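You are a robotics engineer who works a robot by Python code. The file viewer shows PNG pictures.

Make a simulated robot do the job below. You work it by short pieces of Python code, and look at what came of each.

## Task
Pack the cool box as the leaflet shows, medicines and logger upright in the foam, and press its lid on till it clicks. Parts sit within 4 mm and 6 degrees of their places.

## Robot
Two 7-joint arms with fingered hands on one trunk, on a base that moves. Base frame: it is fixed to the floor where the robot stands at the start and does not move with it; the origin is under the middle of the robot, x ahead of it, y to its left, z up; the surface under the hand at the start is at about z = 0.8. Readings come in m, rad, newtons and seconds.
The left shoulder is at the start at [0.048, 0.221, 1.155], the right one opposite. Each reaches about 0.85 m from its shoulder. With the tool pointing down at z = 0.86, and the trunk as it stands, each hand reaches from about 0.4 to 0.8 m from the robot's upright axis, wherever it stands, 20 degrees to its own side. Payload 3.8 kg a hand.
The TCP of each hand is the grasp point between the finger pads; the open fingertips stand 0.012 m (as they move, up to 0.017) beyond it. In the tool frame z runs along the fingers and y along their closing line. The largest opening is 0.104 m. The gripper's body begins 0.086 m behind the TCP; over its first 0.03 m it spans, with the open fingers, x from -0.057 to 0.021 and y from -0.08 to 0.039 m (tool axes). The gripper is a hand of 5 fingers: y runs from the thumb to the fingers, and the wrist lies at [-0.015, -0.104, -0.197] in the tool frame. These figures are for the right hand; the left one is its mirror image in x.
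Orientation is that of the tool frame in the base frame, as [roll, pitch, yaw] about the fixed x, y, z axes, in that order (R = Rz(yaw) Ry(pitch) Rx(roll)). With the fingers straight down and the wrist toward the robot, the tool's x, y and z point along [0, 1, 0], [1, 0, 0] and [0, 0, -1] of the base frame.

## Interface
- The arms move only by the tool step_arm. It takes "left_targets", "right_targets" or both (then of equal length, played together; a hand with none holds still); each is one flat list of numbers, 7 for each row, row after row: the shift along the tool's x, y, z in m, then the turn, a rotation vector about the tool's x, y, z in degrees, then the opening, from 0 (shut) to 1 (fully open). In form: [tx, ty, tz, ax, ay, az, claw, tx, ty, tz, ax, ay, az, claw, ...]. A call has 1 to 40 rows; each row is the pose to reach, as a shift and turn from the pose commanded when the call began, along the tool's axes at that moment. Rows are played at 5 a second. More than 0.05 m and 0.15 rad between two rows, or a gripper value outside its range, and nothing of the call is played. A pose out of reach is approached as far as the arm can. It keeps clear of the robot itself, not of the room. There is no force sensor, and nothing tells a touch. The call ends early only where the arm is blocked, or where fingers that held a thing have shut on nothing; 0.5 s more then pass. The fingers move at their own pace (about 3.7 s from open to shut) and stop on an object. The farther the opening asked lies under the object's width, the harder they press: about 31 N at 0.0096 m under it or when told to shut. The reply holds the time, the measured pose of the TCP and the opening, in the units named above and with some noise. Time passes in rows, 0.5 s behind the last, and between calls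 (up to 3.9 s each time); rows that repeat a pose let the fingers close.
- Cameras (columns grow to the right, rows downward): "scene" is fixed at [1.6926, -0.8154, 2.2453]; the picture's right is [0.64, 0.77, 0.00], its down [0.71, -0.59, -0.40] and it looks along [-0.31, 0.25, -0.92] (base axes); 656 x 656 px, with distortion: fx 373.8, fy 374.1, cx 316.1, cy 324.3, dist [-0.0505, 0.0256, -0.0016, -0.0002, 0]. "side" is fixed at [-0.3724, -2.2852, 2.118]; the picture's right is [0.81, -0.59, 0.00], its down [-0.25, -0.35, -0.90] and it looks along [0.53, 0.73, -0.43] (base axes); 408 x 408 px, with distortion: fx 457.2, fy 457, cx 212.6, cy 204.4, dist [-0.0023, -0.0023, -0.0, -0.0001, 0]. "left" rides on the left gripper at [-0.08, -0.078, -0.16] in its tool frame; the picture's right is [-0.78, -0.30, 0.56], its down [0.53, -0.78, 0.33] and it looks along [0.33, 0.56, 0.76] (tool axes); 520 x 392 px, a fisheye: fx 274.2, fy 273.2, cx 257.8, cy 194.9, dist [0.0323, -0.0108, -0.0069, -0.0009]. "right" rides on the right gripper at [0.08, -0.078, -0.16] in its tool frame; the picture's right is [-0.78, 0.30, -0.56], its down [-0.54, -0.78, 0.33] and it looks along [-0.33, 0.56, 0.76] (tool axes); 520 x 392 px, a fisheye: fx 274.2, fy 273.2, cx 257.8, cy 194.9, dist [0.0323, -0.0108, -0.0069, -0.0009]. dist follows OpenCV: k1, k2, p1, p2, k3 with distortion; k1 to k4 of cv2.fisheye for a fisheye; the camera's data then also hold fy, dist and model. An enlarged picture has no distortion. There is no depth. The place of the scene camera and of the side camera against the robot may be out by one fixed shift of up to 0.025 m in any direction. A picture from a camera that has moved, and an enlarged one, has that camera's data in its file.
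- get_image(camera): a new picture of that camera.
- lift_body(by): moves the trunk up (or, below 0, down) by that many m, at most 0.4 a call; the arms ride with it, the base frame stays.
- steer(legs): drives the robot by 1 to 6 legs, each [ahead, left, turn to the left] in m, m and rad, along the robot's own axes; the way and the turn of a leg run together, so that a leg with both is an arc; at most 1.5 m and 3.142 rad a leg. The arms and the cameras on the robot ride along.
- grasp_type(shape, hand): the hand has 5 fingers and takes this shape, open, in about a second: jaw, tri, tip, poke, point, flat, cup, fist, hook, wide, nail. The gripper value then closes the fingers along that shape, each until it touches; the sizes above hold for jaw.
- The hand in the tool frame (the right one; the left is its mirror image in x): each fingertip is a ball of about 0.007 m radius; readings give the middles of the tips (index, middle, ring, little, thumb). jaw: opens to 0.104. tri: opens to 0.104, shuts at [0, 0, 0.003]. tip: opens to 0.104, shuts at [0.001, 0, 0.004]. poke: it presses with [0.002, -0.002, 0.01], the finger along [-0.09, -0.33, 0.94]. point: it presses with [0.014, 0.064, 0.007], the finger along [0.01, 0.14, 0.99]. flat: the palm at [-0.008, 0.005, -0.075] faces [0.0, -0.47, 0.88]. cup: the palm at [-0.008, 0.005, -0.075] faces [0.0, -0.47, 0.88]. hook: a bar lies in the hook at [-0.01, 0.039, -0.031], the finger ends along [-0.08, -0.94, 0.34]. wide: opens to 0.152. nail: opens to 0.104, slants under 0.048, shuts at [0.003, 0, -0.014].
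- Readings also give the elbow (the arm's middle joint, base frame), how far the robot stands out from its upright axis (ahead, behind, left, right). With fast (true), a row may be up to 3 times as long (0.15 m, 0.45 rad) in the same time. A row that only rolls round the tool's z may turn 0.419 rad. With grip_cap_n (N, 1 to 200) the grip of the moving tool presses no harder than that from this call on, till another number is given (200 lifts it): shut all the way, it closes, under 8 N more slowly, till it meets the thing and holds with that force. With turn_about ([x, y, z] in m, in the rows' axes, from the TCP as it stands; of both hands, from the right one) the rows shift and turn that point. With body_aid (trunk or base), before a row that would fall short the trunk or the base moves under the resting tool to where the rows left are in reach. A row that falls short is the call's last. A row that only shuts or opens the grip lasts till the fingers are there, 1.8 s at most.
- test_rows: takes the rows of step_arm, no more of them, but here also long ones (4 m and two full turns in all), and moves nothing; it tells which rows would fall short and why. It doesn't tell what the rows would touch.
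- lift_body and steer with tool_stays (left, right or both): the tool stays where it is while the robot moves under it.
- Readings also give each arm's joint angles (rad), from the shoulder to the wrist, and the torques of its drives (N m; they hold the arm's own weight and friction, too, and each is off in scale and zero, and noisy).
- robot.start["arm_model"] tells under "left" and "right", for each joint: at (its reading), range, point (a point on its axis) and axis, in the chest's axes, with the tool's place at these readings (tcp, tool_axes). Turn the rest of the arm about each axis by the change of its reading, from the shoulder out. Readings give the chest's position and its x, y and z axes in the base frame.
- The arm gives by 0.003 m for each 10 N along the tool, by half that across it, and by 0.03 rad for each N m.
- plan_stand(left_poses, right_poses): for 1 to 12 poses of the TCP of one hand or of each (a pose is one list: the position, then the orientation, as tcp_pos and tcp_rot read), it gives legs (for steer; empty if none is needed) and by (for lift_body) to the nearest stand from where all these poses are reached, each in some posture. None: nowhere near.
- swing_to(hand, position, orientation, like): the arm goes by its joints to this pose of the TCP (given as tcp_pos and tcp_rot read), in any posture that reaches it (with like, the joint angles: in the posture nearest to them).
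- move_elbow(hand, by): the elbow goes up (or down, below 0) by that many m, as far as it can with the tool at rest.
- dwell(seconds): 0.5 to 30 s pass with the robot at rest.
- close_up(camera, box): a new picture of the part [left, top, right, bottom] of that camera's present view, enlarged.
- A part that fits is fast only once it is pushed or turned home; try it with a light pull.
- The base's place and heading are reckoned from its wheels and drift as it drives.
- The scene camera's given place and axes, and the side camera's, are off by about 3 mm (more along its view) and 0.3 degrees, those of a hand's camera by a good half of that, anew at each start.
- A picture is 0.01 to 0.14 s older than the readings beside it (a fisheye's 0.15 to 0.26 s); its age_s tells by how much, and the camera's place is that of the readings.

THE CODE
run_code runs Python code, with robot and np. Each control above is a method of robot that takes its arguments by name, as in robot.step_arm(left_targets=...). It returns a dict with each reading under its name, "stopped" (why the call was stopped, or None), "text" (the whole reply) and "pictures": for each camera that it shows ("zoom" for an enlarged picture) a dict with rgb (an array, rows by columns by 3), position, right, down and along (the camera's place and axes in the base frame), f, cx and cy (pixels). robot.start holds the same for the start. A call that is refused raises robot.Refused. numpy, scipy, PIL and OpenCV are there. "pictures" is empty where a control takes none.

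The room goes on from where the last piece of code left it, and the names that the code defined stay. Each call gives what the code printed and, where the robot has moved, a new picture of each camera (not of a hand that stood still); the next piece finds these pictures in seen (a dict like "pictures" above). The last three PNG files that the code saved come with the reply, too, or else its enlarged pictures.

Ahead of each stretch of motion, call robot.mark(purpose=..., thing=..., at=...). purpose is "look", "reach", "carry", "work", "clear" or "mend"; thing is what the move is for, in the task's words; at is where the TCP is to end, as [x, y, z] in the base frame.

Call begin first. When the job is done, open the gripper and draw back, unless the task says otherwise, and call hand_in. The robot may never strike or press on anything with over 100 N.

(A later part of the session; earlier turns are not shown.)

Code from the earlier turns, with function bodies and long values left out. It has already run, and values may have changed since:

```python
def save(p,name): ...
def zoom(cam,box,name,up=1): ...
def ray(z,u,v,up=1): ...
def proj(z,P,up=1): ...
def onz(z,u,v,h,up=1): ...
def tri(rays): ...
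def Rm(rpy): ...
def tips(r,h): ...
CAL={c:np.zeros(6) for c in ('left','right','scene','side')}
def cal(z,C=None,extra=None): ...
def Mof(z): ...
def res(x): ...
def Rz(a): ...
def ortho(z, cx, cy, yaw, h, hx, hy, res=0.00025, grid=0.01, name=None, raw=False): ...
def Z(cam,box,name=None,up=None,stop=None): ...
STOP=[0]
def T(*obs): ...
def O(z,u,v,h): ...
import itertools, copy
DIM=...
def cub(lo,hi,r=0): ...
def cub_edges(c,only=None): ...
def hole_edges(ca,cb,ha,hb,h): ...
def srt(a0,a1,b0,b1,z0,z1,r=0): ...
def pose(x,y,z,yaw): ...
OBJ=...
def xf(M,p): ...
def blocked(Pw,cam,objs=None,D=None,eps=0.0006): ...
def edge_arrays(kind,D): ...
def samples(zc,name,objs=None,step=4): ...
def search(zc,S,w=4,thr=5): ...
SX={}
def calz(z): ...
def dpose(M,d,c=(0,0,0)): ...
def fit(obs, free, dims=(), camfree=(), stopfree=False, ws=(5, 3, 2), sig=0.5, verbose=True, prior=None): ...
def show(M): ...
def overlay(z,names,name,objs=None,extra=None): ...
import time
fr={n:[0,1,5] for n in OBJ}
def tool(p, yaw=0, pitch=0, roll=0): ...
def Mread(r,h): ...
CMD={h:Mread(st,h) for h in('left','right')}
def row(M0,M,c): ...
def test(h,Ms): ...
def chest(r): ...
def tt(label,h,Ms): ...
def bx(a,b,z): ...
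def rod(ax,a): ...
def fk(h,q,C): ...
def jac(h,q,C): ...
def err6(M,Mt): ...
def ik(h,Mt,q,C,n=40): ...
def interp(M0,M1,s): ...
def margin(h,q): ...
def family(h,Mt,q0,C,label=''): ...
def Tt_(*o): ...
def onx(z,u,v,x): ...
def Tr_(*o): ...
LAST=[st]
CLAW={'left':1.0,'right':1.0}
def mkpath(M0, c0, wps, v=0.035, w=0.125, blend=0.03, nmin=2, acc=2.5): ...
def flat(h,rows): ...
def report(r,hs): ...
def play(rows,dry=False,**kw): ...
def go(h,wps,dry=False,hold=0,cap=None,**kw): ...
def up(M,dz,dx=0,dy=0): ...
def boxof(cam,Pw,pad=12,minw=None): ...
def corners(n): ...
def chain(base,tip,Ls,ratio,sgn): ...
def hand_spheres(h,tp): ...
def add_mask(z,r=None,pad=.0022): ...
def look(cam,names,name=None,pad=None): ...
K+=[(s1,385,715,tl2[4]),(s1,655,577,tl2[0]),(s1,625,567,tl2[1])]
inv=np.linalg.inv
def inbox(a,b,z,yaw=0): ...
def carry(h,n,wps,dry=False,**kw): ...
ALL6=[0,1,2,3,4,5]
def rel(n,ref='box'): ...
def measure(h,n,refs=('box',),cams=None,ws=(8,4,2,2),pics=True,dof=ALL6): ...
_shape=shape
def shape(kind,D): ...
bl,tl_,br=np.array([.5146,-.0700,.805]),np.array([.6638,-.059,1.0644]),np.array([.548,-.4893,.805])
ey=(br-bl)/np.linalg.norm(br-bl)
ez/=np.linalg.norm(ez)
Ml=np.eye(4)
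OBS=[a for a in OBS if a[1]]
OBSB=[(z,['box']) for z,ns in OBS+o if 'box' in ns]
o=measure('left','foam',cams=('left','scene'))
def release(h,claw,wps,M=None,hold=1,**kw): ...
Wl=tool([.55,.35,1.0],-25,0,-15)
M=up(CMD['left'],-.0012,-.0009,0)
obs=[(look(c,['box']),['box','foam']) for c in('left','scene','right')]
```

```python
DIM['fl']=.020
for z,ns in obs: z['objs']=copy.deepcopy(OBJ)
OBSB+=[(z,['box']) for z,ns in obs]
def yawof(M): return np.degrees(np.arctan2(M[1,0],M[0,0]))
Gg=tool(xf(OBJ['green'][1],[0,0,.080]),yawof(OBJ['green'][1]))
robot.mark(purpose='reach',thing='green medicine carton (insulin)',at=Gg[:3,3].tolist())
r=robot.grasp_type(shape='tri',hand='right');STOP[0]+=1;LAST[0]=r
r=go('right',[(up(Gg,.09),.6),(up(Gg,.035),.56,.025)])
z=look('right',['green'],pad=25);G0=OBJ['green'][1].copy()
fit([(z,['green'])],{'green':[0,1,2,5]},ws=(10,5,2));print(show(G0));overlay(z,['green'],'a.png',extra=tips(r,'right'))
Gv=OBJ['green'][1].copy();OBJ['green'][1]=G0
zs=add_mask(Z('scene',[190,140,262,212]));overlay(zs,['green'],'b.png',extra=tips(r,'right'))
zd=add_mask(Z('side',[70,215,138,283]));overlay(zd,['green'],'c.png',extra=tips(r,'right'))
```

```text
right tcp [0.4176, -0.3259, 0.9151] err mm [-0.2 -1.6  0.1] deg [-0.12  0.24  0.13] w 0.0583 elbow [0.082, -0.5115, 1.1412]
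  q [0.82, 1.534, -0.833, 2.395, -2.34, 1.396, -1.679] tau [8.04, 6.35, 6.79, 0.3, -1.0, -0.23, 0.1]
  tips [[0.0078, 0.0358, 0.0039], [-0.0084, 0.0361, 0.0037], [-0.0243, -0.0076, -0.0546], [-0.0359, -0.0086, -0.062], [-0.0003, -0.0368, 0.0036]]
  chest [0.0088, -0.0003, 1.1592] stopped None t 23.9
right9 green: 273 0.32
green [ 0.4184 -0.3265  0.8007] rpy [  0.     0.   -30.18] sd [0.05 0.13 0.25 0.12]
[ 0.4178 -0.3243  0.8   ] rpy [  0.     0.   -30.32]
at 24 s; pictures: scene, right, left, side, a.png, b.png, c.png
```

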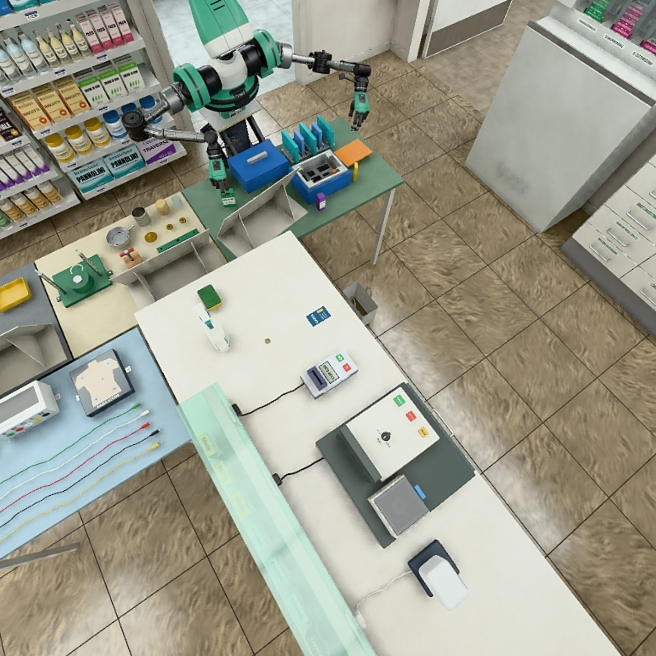

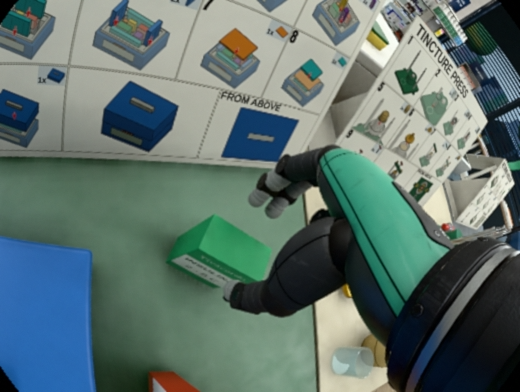

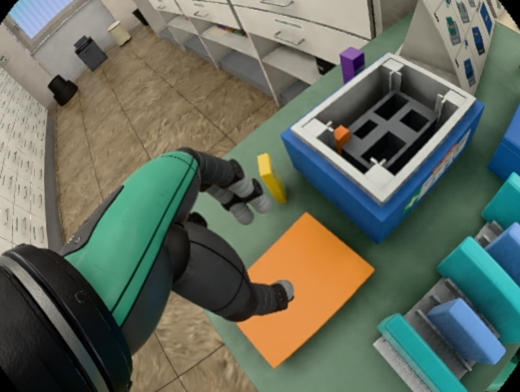

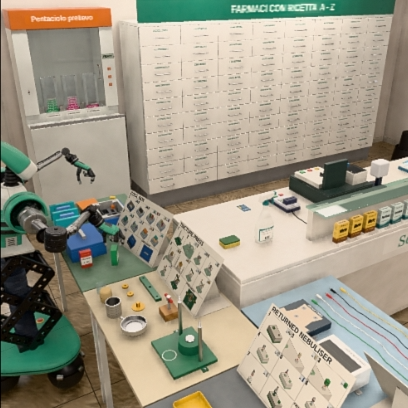

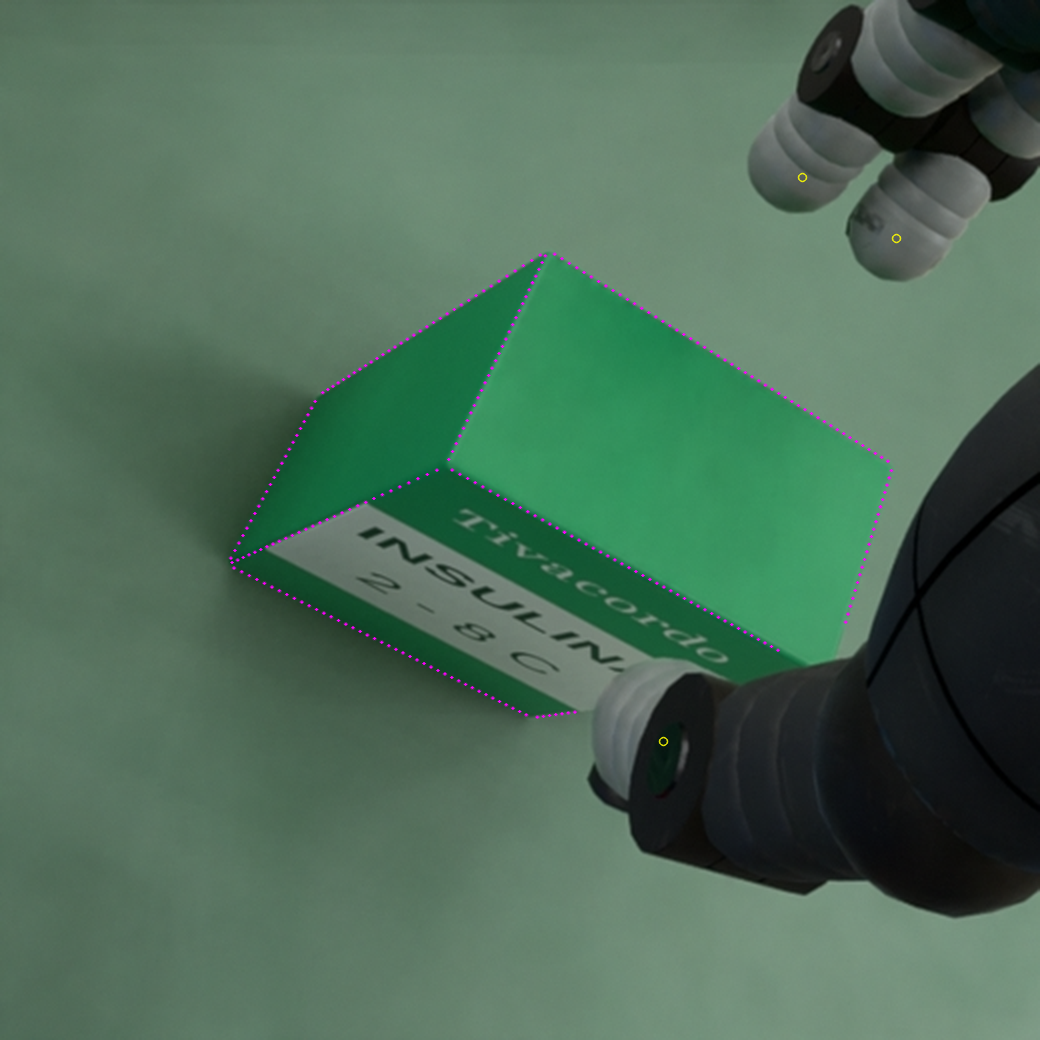

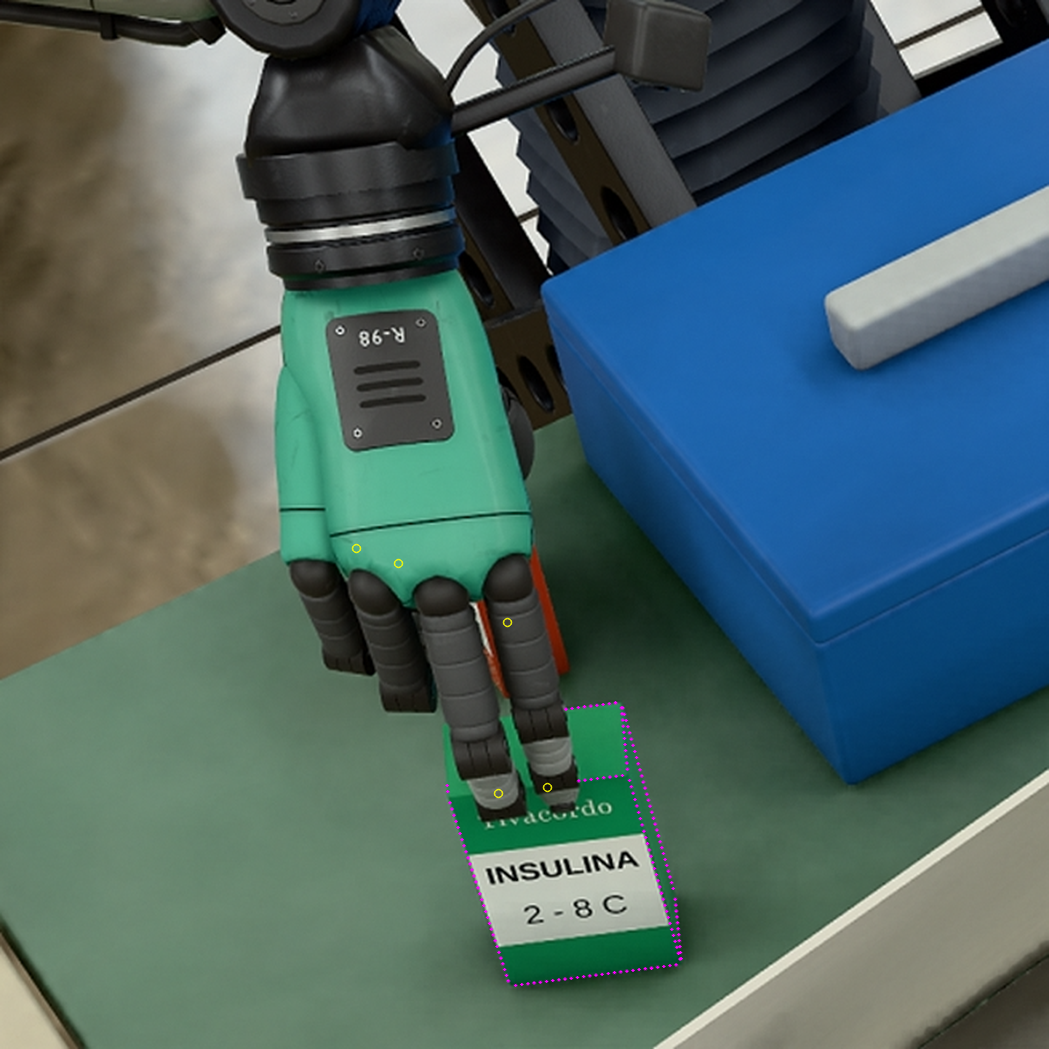

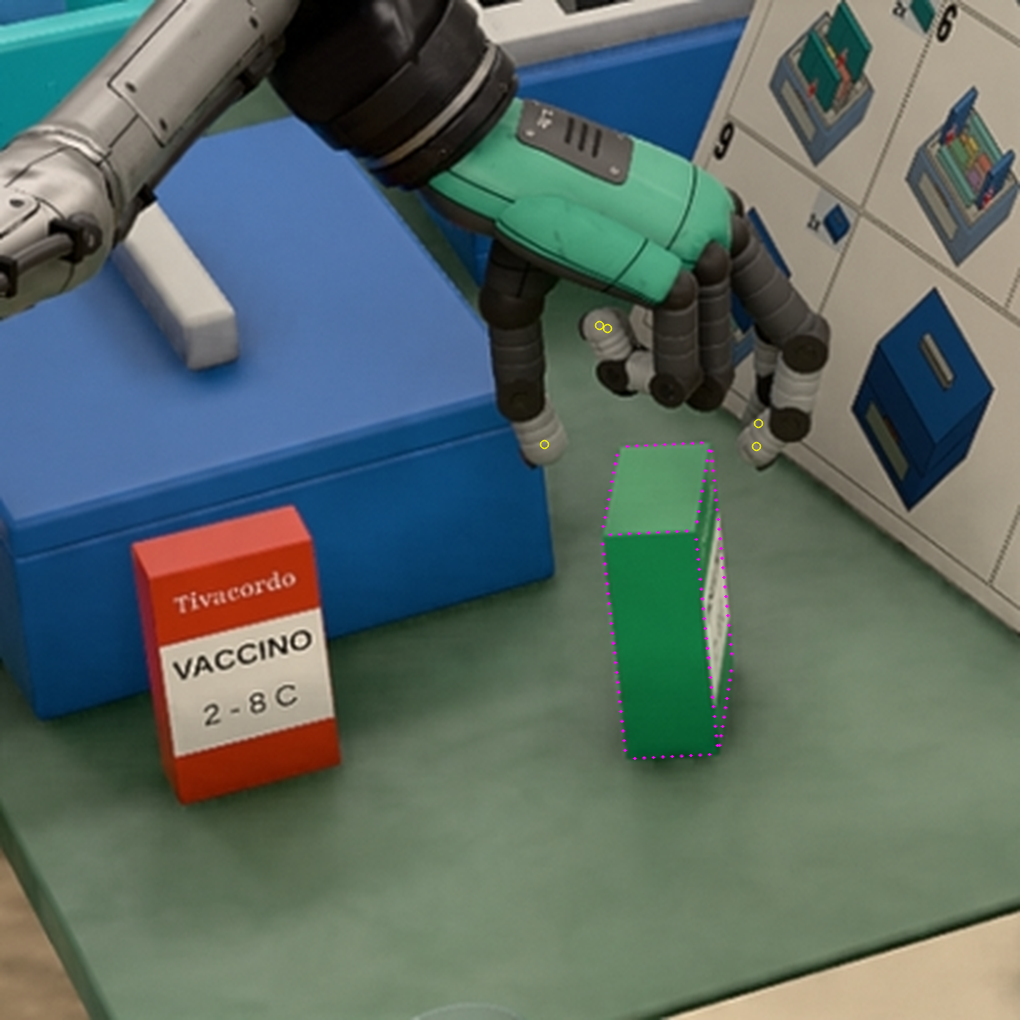

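```python
Z('right',[265,45,345,120],'a.png');Z('right',[190,10,280,100],'b.png')
SX[('right',z['stop'])]=np.r_[Mof(z).T@(G0[:3,3]-Gv[:3,3]),0,0,0]
zs['objs']=copy.deepcopy(OBJ);zd['objs']=copy.deepcopy(OBJ)
zl=add_mask(Z('right',[0,200,220,392]));zl['objs']=copy.deepcopy(OBJ)
lv=look('left',['div','logger']);lr=look('left',['E','D','C'])
OBS+=[(z,['green']),(zs,['lid']),(zd,['lid','red']),(zl,['lid','red']),(lv,['div','logger']),(lr,list('BCDE'))]
OBS2=[(a,[n for n in ns if n not in('foam','box')]) for a,ns in OBS]+OBSB
OBJ['foam0']=['foam',pose(.734,.4043,.8,83.89)]
for a,ns in OBS:
    if 'foam' in ns: a['objs'].pop('foam',None); OBS2.append((a,['foam0']))
OBS2=[a for a in OBS2 if a[1]]
fr2={n:f for n,f in fr.items() if n!='foam'};fr2['foam0']=[0,1,5]
t0=time.time()
fit(OBS2,fr2,dims=['g_a','g_b','g_h','r_a','r_b','r_h','h_a','h_b','h_h','l_a','l_b','l_h','bo_a','bo_b','bo_h','co_a','co_b','co_h','in_a','in_b','po_a','po_b','po_h','ra0','ra1','rb0','rb1','k_t','k_l','k_s','k_h'],camfree=list(CAL),stopfree=True,ws=(2.5,))
F00=OBJ.pop('foam0')
print(time.time()-t0);print({k:np.round(v*1000,1) for k,v in SX.items()})
print([np.round(proj(cal(a),p,a['up'])[0]-[u,v],1).tolist() for a,u,v,p in K])
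```

```text
scene0 purple: 155 0.19 | scene0 logger: 125 0.15 | scene0 div: 209 0.08 | scene0 A: 193 0.33 | scene0 B: 144 0.18 | scene0 C: 179 0.32 | scene0 D: 148 0.17 | scene0 E: 184 0.41 | scene0 green: 210 0.38 | scene0 red: 187 0.18 | scene0 lid: 429 0.26 | left0 purple: 58 0.11 | left0 logger: 87 0.21 | left0 div: 244 0.15 | left0 lid: 192 0.21 | left0 B: 32 0.07 | left0 C: 171 0.45 | left0 D: 212 0.34 | left0 E: 174 0.32 | left0 A: 212 0.36 | left0 B: 102 0.07 | left0 C: 208 0.37 | left0 D: 62 0.62 | right0 red: 134 0.19 | right0 lid: 220 0.47 | right0 green: 303 0.28 | side0 div: 39 0.03 | side0 A: 41 0.10 | side0 B: 36 0.16 | side0 C: 71 0.22 | side0 D: 40 0.32 | side0 E: 84 0.84 | side0 green: 93 0.23 | side0 red: 108 0.15 | side0 lid: 162 0.44 | right9 green: 275 0.16 | scene9 lid: 320 0.36 | side9 lid: 183 0.52 | side9 red: 124 0.15 | right9 lid: 169 0.44 | right9 red: 167 0.19 | left9 div: 163 0.24 | left9 logger: 68 0.18 | left9 B: 113 0.34 | left9 C: 214 0.33 | left9 D: 143 0.26 | left9 E: 213 0.57 | scene0 box: 1093 0.17 | left0 box: 824 0.14 | right0 box: 632 0.23 | side0 box: 246 0.15 | left4 box: 460 0.29 | left4 box: 512 0.16 | scene4 box: 855 0.19 | side4 box: 297 0.23 | left7 box: 875 0.19 | scene7 box: 1051 0.17 | right7 box: 637 0.16 | scene0 foam0: 527 0.10 | left0 foam0: 274 0.13 | left2 foam0: 439 0.10
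box [0.5941 0.1083 0.8   ] rpy [ 0.    0.   -7.63] sd [0.25 0.25 0.03]
green [ 0.4174 -0.3248  0.8   ] rpy [  0.     0.   -30.31] sd [0.39 0.34 0.08]
red [ 0.2813 -0.27    0.8   ] rpy [  0.     0.   -98.03] sd [0.38 0.36 0.12]
purple [0.7238 0.0069 0.8   ] rpy [ 0.    0.   -8.42] sd [0.29 0.29 0.26]
logger [0.6861 0.2689 0.8   ] rpy [ 0.    0.   53.76] sd [0.26 0.26 0.3 ]
A [0.3415 0.1185 0.8051] rpy [  0.     0.   -98.59] sd [0.27 0.29 0.18 0.08]
B [0.3495 0.1718 0.8053] rpy [  0.     0.   -98.59] sd [0.26 0.29 0.18 0.12]
C [0.3576 0.2252 0.8051] rpy [  0.     0.   -98.63] sd [0.26 0.28 0.17 0.07]
D [0.3656 0.2785 0.8052] rpy [  0.     0.   -98.64] sd [0.26 0.29 0.19 0.14]
E [0.3736 0.3317 0.8051] rpy [  0.     0.   -98.67] sd [0.27 0.29 0.18 0.09]
div [0.5621 0.3636 0.8208] rpy [ 0.    0.   -2.13] sd [0.27 0.27 0.15 0.09]
lid [ 0.3356 -0.0845  0.8   ] rpy [ 0.    0.   -4.78] sd [0.31 0.31 0.05]
foam0 [0.7343 0.4036 0.8   ] rpy [ 0.    0.   83.86] sd [0.27 0.27 0.05]
{'g_a': np.float64(15.79), 'g_b': np.float64(29.79), 'g_h': np.float64(91.25), 'r_a': np.float64(12.82), 'r_b': np.float64(27.8), 'r_h': np.float64(91.23), 'h_a': np.float64(9.71), 'h_b': np.float64(54.64), 'h_h': np.float64(22.54), 'l_a': np.float64(94.67), 'l_b': np.float64(124.65), 'l_h': np.float64(80.87), 'bo_a': np.float64(94.58), 'bo_b': np.float64(124.47), 'bo_h': np.float64(87.08), 'co_a': np.float64(81.23), 'co_b': np.float64(111.1), 'co_h': np.float64(99.05), 'in_a': np.float64(70.14), 'in_b': np.float64(100.18), 'po_a': np.float64(42.05), 'po_b': np.float64(76.07), 'po_h': np.float64(97.35), 'ra0': np.float64(44.54), 'ra1': np.float64(48.02), 'rb0': np.float64(74.55), 'rb1': np.float64(77.94), 'k_t': np.float64(10.06), 'k_l': np.float64(74.97), 'k_s': np.float64(41.02), 'k_h': np.float64(99.41)}
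left [-0.0001 -0.0004  0.0005  0.0015  0.0015 -0.0005]
right [-0.0017  0.001  -0.0027 -0.002  -0.0011  0.0007]
scene [-0.007  -0.0084 -0.0149  0.0022 -0.0004 -0.0003]
side [-0.0048 -0.007  -0.0077 -0.0001  0.0011 -0.003 ]
12.463281393051147
{('left', 2): array([-0.2, -0.4,  0.4,  0.5, -0.1,  0.3]), ('right', 0): array([ 0.6, -0.3, -0.1, -0. ,  0.5, -0.2]), ('left', 0): array([-0.1, -0. ,  0.3, -0. , -0.2,  0.6]), ('left', 3): array([-0.7,  0.3, -0.4, -0.6, -0.6, -0.3]), ('left', 4): array([-0.5, -0.1, -0.5,  0.1,  0. ,  1.4]), ('left', 5): array([ 0.7,  1.1, -0.6, -1.1,  1.3,  0.3]), ('left', 6): array([ 0.6, -0.4, -1.9,  1.2,  0.3, -1.4]), ('right', 7): array([0.4, 0.2, 0.1, 0.3, 0.4, 0.4]), ('left', 7): array([ 0.3,  0.2, -0. ,  0.3, -0.1, -2.8]), ('right', 9): array([-1. ,  0.1, -0. , -0.5, -1. , -0.1]), ('left', 9): array([ 0.5,  0.3, -0.2, -0.7,  0.5,  0.5])}
[[4.3, -1.4], [1.8, -3.5], [-0.3, -2.5], [-2.0, 0.6], [-0.7, -3.2], [-0.1, -1.7], [-0.7, 0.1], [1.0, -5.7], [4.8, -2.4], [-1.0, -4.8], [1.7, -3.9], [0.1, -1.1], [2.1, -3.1]]
at 24 s; pictures: a.png, b.png
```

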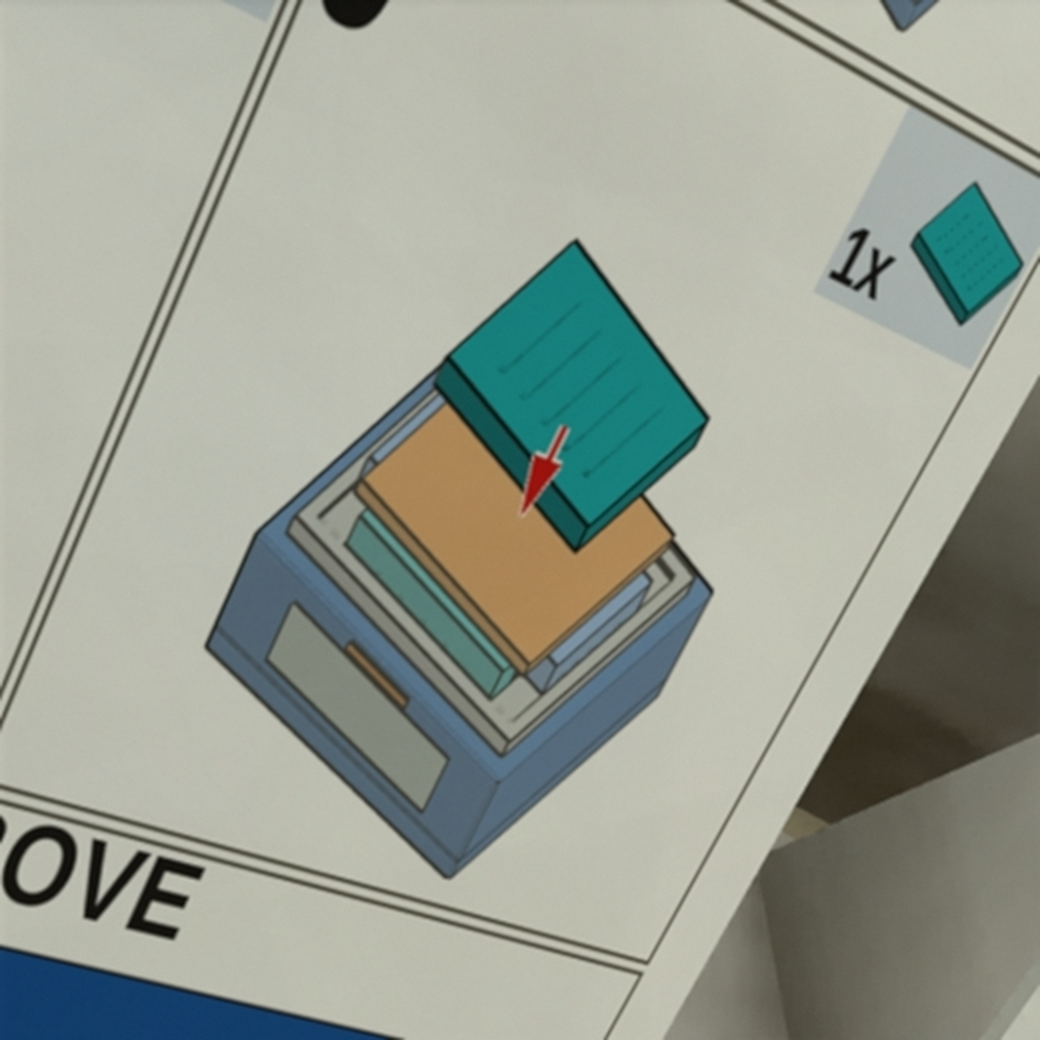

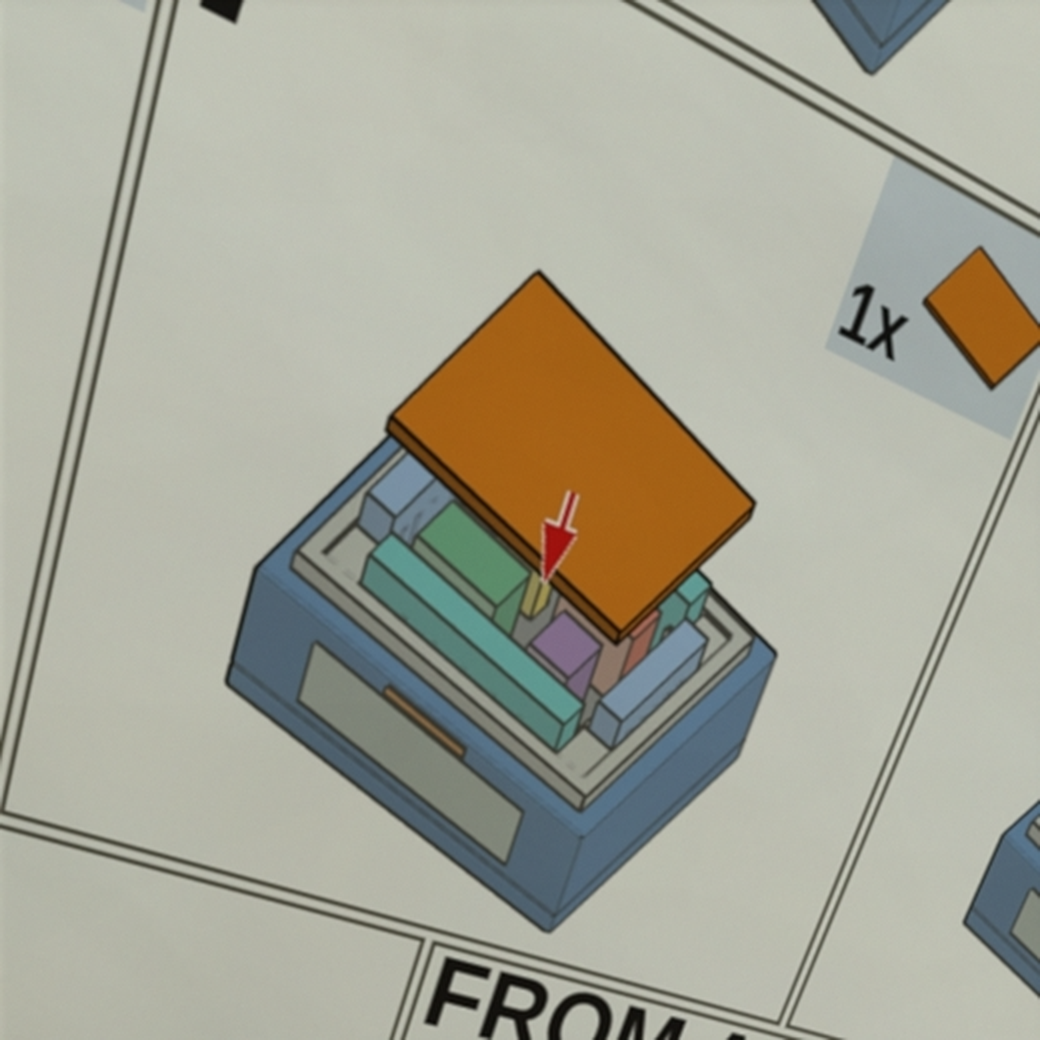

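```python
OBJ['foam'][1]=inbox(-.00065,.00033,.82,-.12)
def grasp(h,G,cap,v=.02,hold=0):
    c=CLAW[h];rows=mkpath(CMD[h],c,[(G,c,v)],acc=1.5)+[(G,0)]*(1+hold)
    return play({h:rows},grip_cap_n=cap)
Gg=tool(xf(OBJ['green'][1],[0.0005,0,.080]),yawof(OBJ['green'][1]))
r=grasp('right',Gg,12)
o=measure('right','green',refs=())
print(xf(inv(OBJ['green'][1]),tips(r,'right')))
```

```text
right tcp [0.4168, -0.3258, 0.8791] err mm [-1.  -0.7 -0.9] deg [-0.15  0.19  0.13] w 0.0275 elbow [0.0841, -0.5128, 1.1326]
  q [0.756, 1.51, -0.887, 2.37, -2.449, 1.342, -1.634] tau [8.49, 6.64, 7.25, 1.42, -0.96, -0.14, 0.05]
  tips [[0.008, 0.0185, 0.0029], [-0.0075, 0.0192, 0.0041], [-0.0244, -0.0074, -0.0615], [-0.0361, -0.008, -0.0667], [-0.0005, -0.023, 0.0027]]
  chest [0.0089, -0.0003, 1.1591] stopped None t 26.9
right10 green: 241 0.27 | scene10 green: 134 0.23 | side10 green: 83 0.25
green [ 0.4173 -0.3241  0.8007] rpy [  0.32  -0.4  -30.58] sd [0.11 0.1  0.14 0.07 0.07 0.12]
stop corr [-0.      0.0003 -0.0003 -0.0004  0.     -0.    ]
[[ 0.0195  0.0068  0.0752]
 [ 0.0203 -0.0087  0.0742]
 [-0.0057 -0.0251  0.1401]
 [-0.0061 -0.0368  0.1455]
 [-0.022  -0.002   0.0759]]
at 27 s; pictures: scene, right, side, a.png, b.png, c.png
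```

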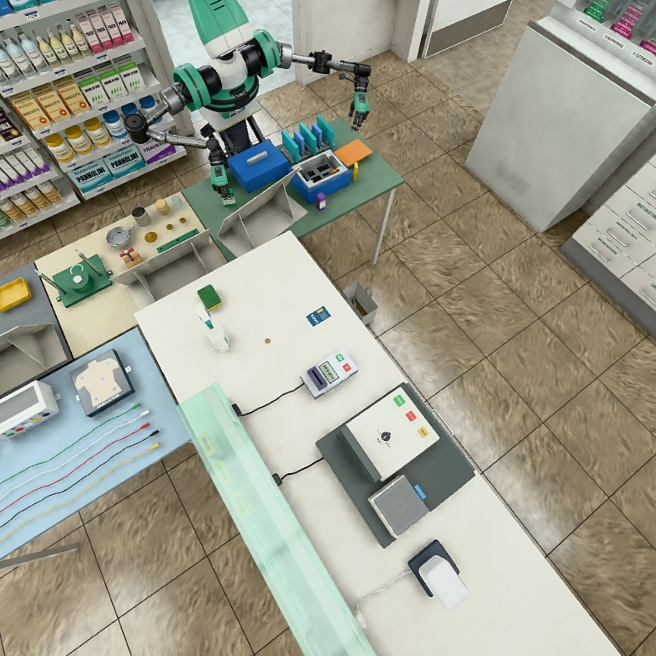

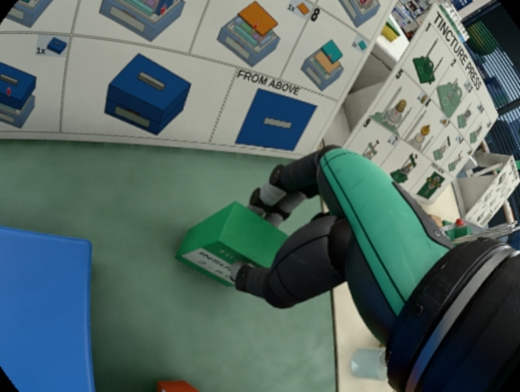

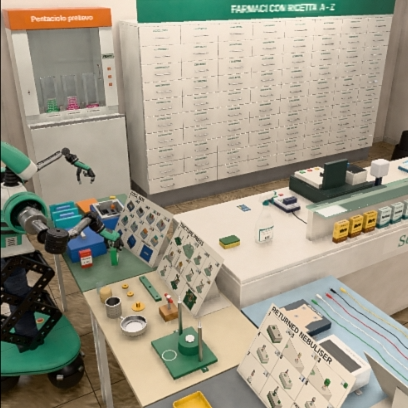

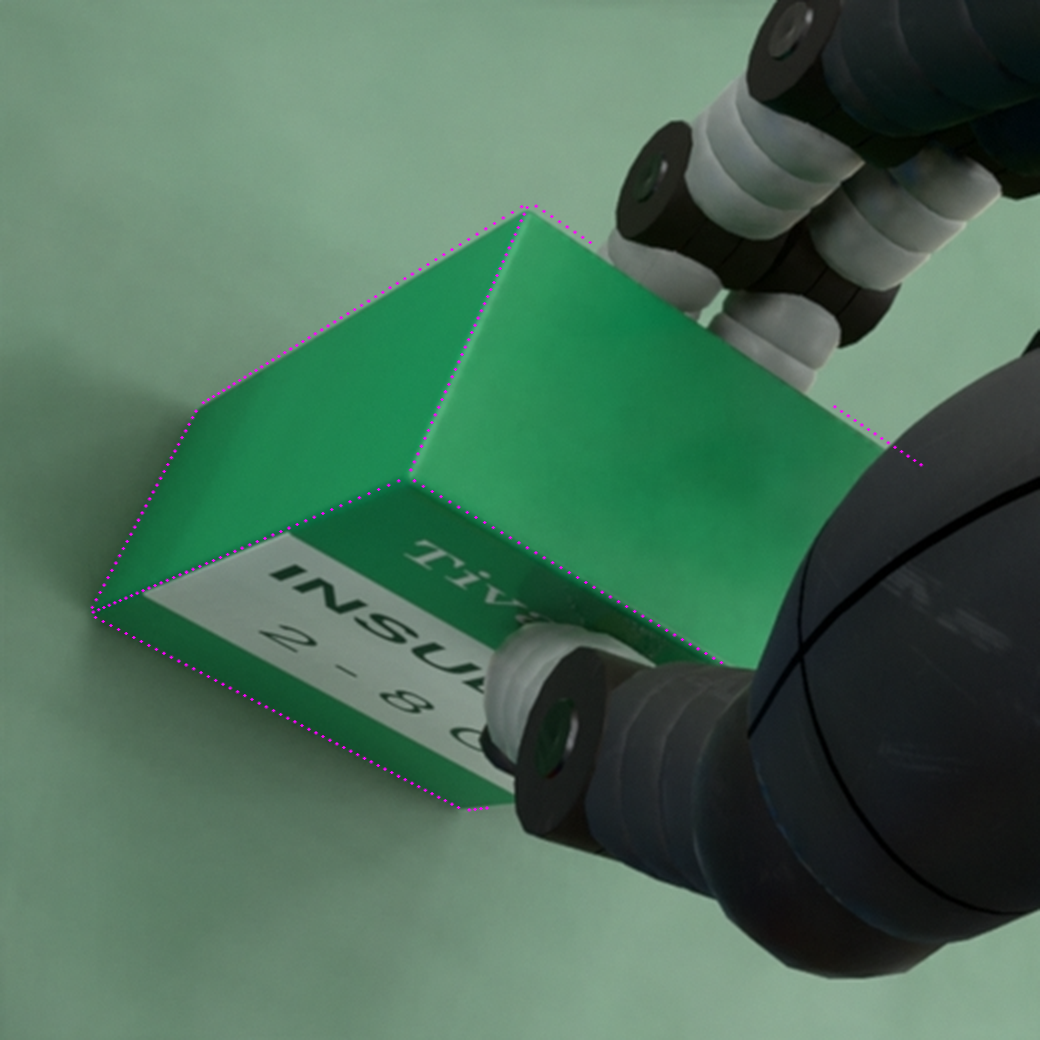

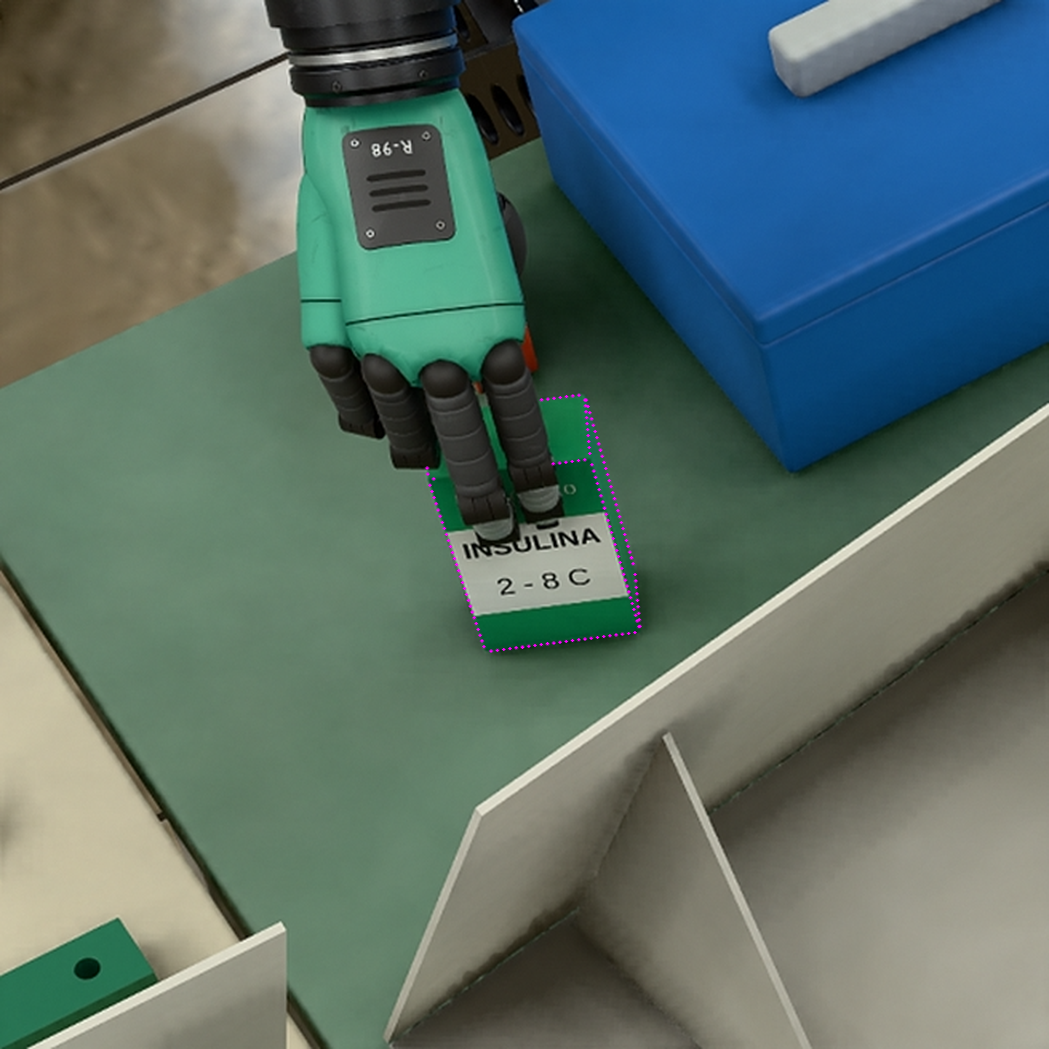

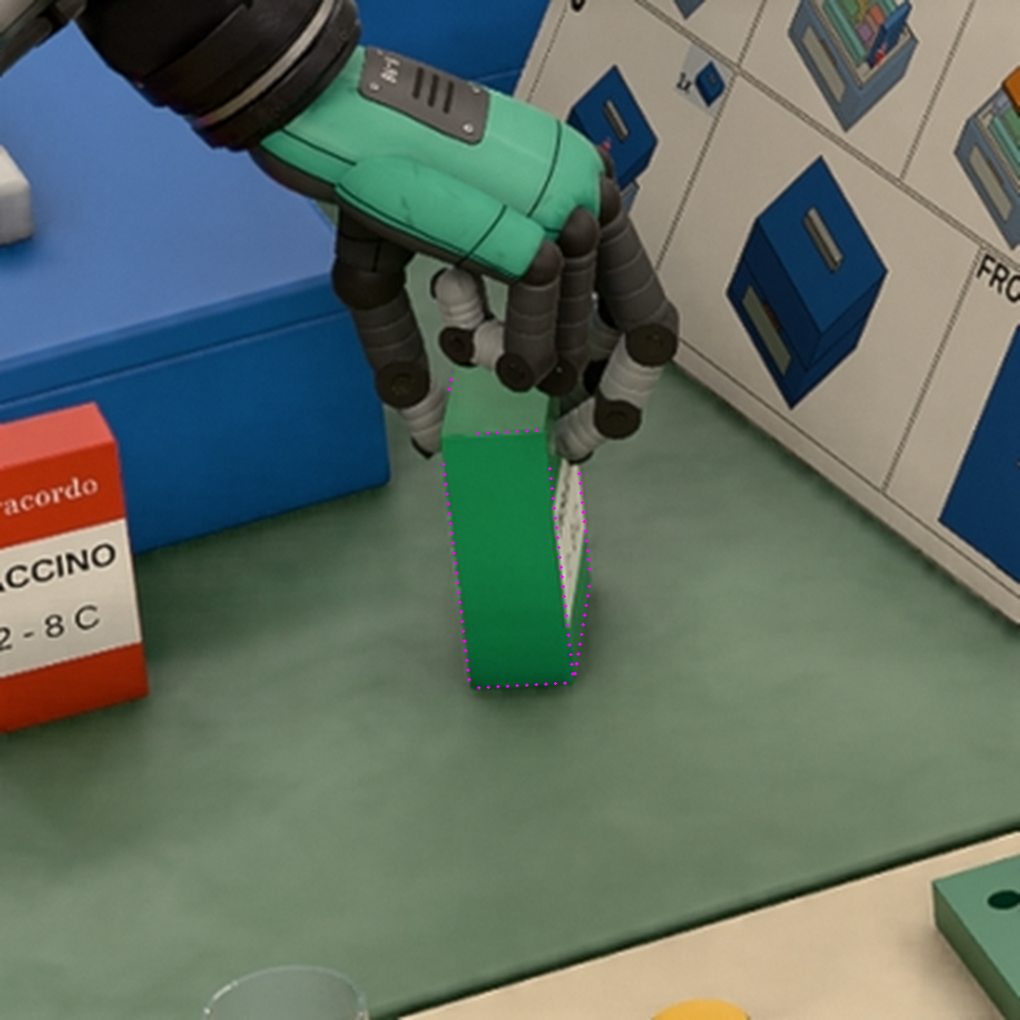

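```python
_shape2=shape
DIM['c_r']=.0008
def shape(kind,D):
    if kind in('green','red','purple'):
        k=kind[0];c=cub([-D[k+'_a'],-D[k+'_b'],0],[D[k+'_a'],D[k+'_b'],D[k+'_h']],D['c_r']);return [c],cub_edges(c)
    return _shape2(kind,D)
Gh=OBJ['green'][1].copy();OBJ['green'][1]=pose(.4174,-.3248,.8,-30.31)
fit([(a,[n for n in ns if n in('green','red','purple')]) for a,ns in OBS2],{n:[0,1,5] for n in('green','red','purple')},dims=[k+s for k in'grp' for s in('_a','_b','_h')]+['c_r'],ws=(2,2))
OBJ['green'][1]=Gh
def pocket(n,z): return OBJ['foam'][1]@pose(DIM[n+'0'],DIM[n+'1'],z-.82,0)
robot.mark(purpose='carry',thing='green medicine carton (insulin)',at=pocket('green',.905)[:3,3].tolist())
tgt=pocket('green',.903)
mid=interp(up(Gh,.135),up(tgt,.032),.55);mid[0,3]-=.015
r=carry('right','green',[(up(Gh,.03),.02),(up(Gh,.135,0,.01),),(mid,),(up(tgt,.032),),(tgt,.02)],hold=1)
o=measure('right','green',refs=('foam','box'),cams=('right','scene','left','side'))
print(inv(pocket('green',.82))@OBJ['green'][1][:,3])
```

```text
scene0 purple: 152 0.15 | scene0 green: 206 0.26 | scene0 red: 182 0.23 | left0 purple: 58 0.15 | right0 red: 133 0.16 | right0 green: 298 0.26 | side0 green: 94 0.25 | side0 red: 105 0.17 | right9 green: 271 0.20 | side9 red: 123 0.17 | right9 red: 162 0.17
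green [ 0.4174 -0.3248  0.8   ] rpy [  0.     0.   -30.31] sd [0.03 0.05 0.09]
red [ 0.2813 -0.27    0.8   ] rpy [  0.     0.   -98.02] sd [0.06 0.05 0.15]
purple [0.7237 0.0069 0.8   ] rpy [ 0.    0.   -8.55] sd [0.11 0.09 0.46]
{'g_a': np.float64(15.91), 'g_b': np.float64(29.92), 'g_h': np.float64(91.52), 'r_a': np.float64(12.94), 'r_b': np.float64(27.97), 'r_h': np.float64(91.43), 'p_a': np.float64(16.0), 'p_b': np.float64(15.89), 'p_h': np.float64(87.6), 'c_r': np.float64(0.62)}
right tcp [0.5795, 0.1467, 0.9824] err mm [ 0.4 -0.2  0.2] deg [ 0.03 -0.03  0.1 ] w 0.0272 elbow [0.3339, -0.1495, 1.1618]
  q [1.728, -0.14, -1.517, 1.075, -2.199, 1.485, -1.789] tau [18.5, 0.56, 6.9, 0.11, -1.02, -0.36, 0.09]
  tips [[0.008, 0.0185, 0.0029], [-0.0087, 0.0187, 0.0046], [-0.0243, -0.0045, -0.0647], [-0.0374, -0.006, -0.0698], [0.0003, -0.022, 0.0036]]
  chest [0.009, -0.0002, 1.1591] stopped None t 31.8
right11 green: 241 0.24 | right11 foam: 320 0.21 | right11 box: 184 0.25 | right11 foam: 280 0.24 | right11 box: 503 0.34 | scene11 green: 132 0.26 | scene11 foam: 284 0.23 | scene11 box: 945 0.19 | left11 green: 126 0.26 | left11 foam: 285 0.19 | left11 box: 615 0.21 | side11 green: 83 0.33 | side11 foam: 118 0.18 | side11 box: 488 0.20
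green [0.5783 0.1458 0.9025] rpy [ 0.03 -0.2  -8.1 ] sd [0.05 0.08 0.1  0.09 0.07 0.11]
stop corr [ 0.0002 -0.0011 -0.0009 -0.0011 -0.0004 -0.0017]
green in foam: mm [-20.1   34.68  82.54] rpy [ 0.03 -0.2  -0.36]
green in box: mm [-20.67  35.06 102.54] rpy [ 0.03 -0.2  -0.48]
[ 0.0009 -0.0014  0.0825  1.    ]
at 32 s; pictures: scene, right, side, a.png, b.png, c.png
```

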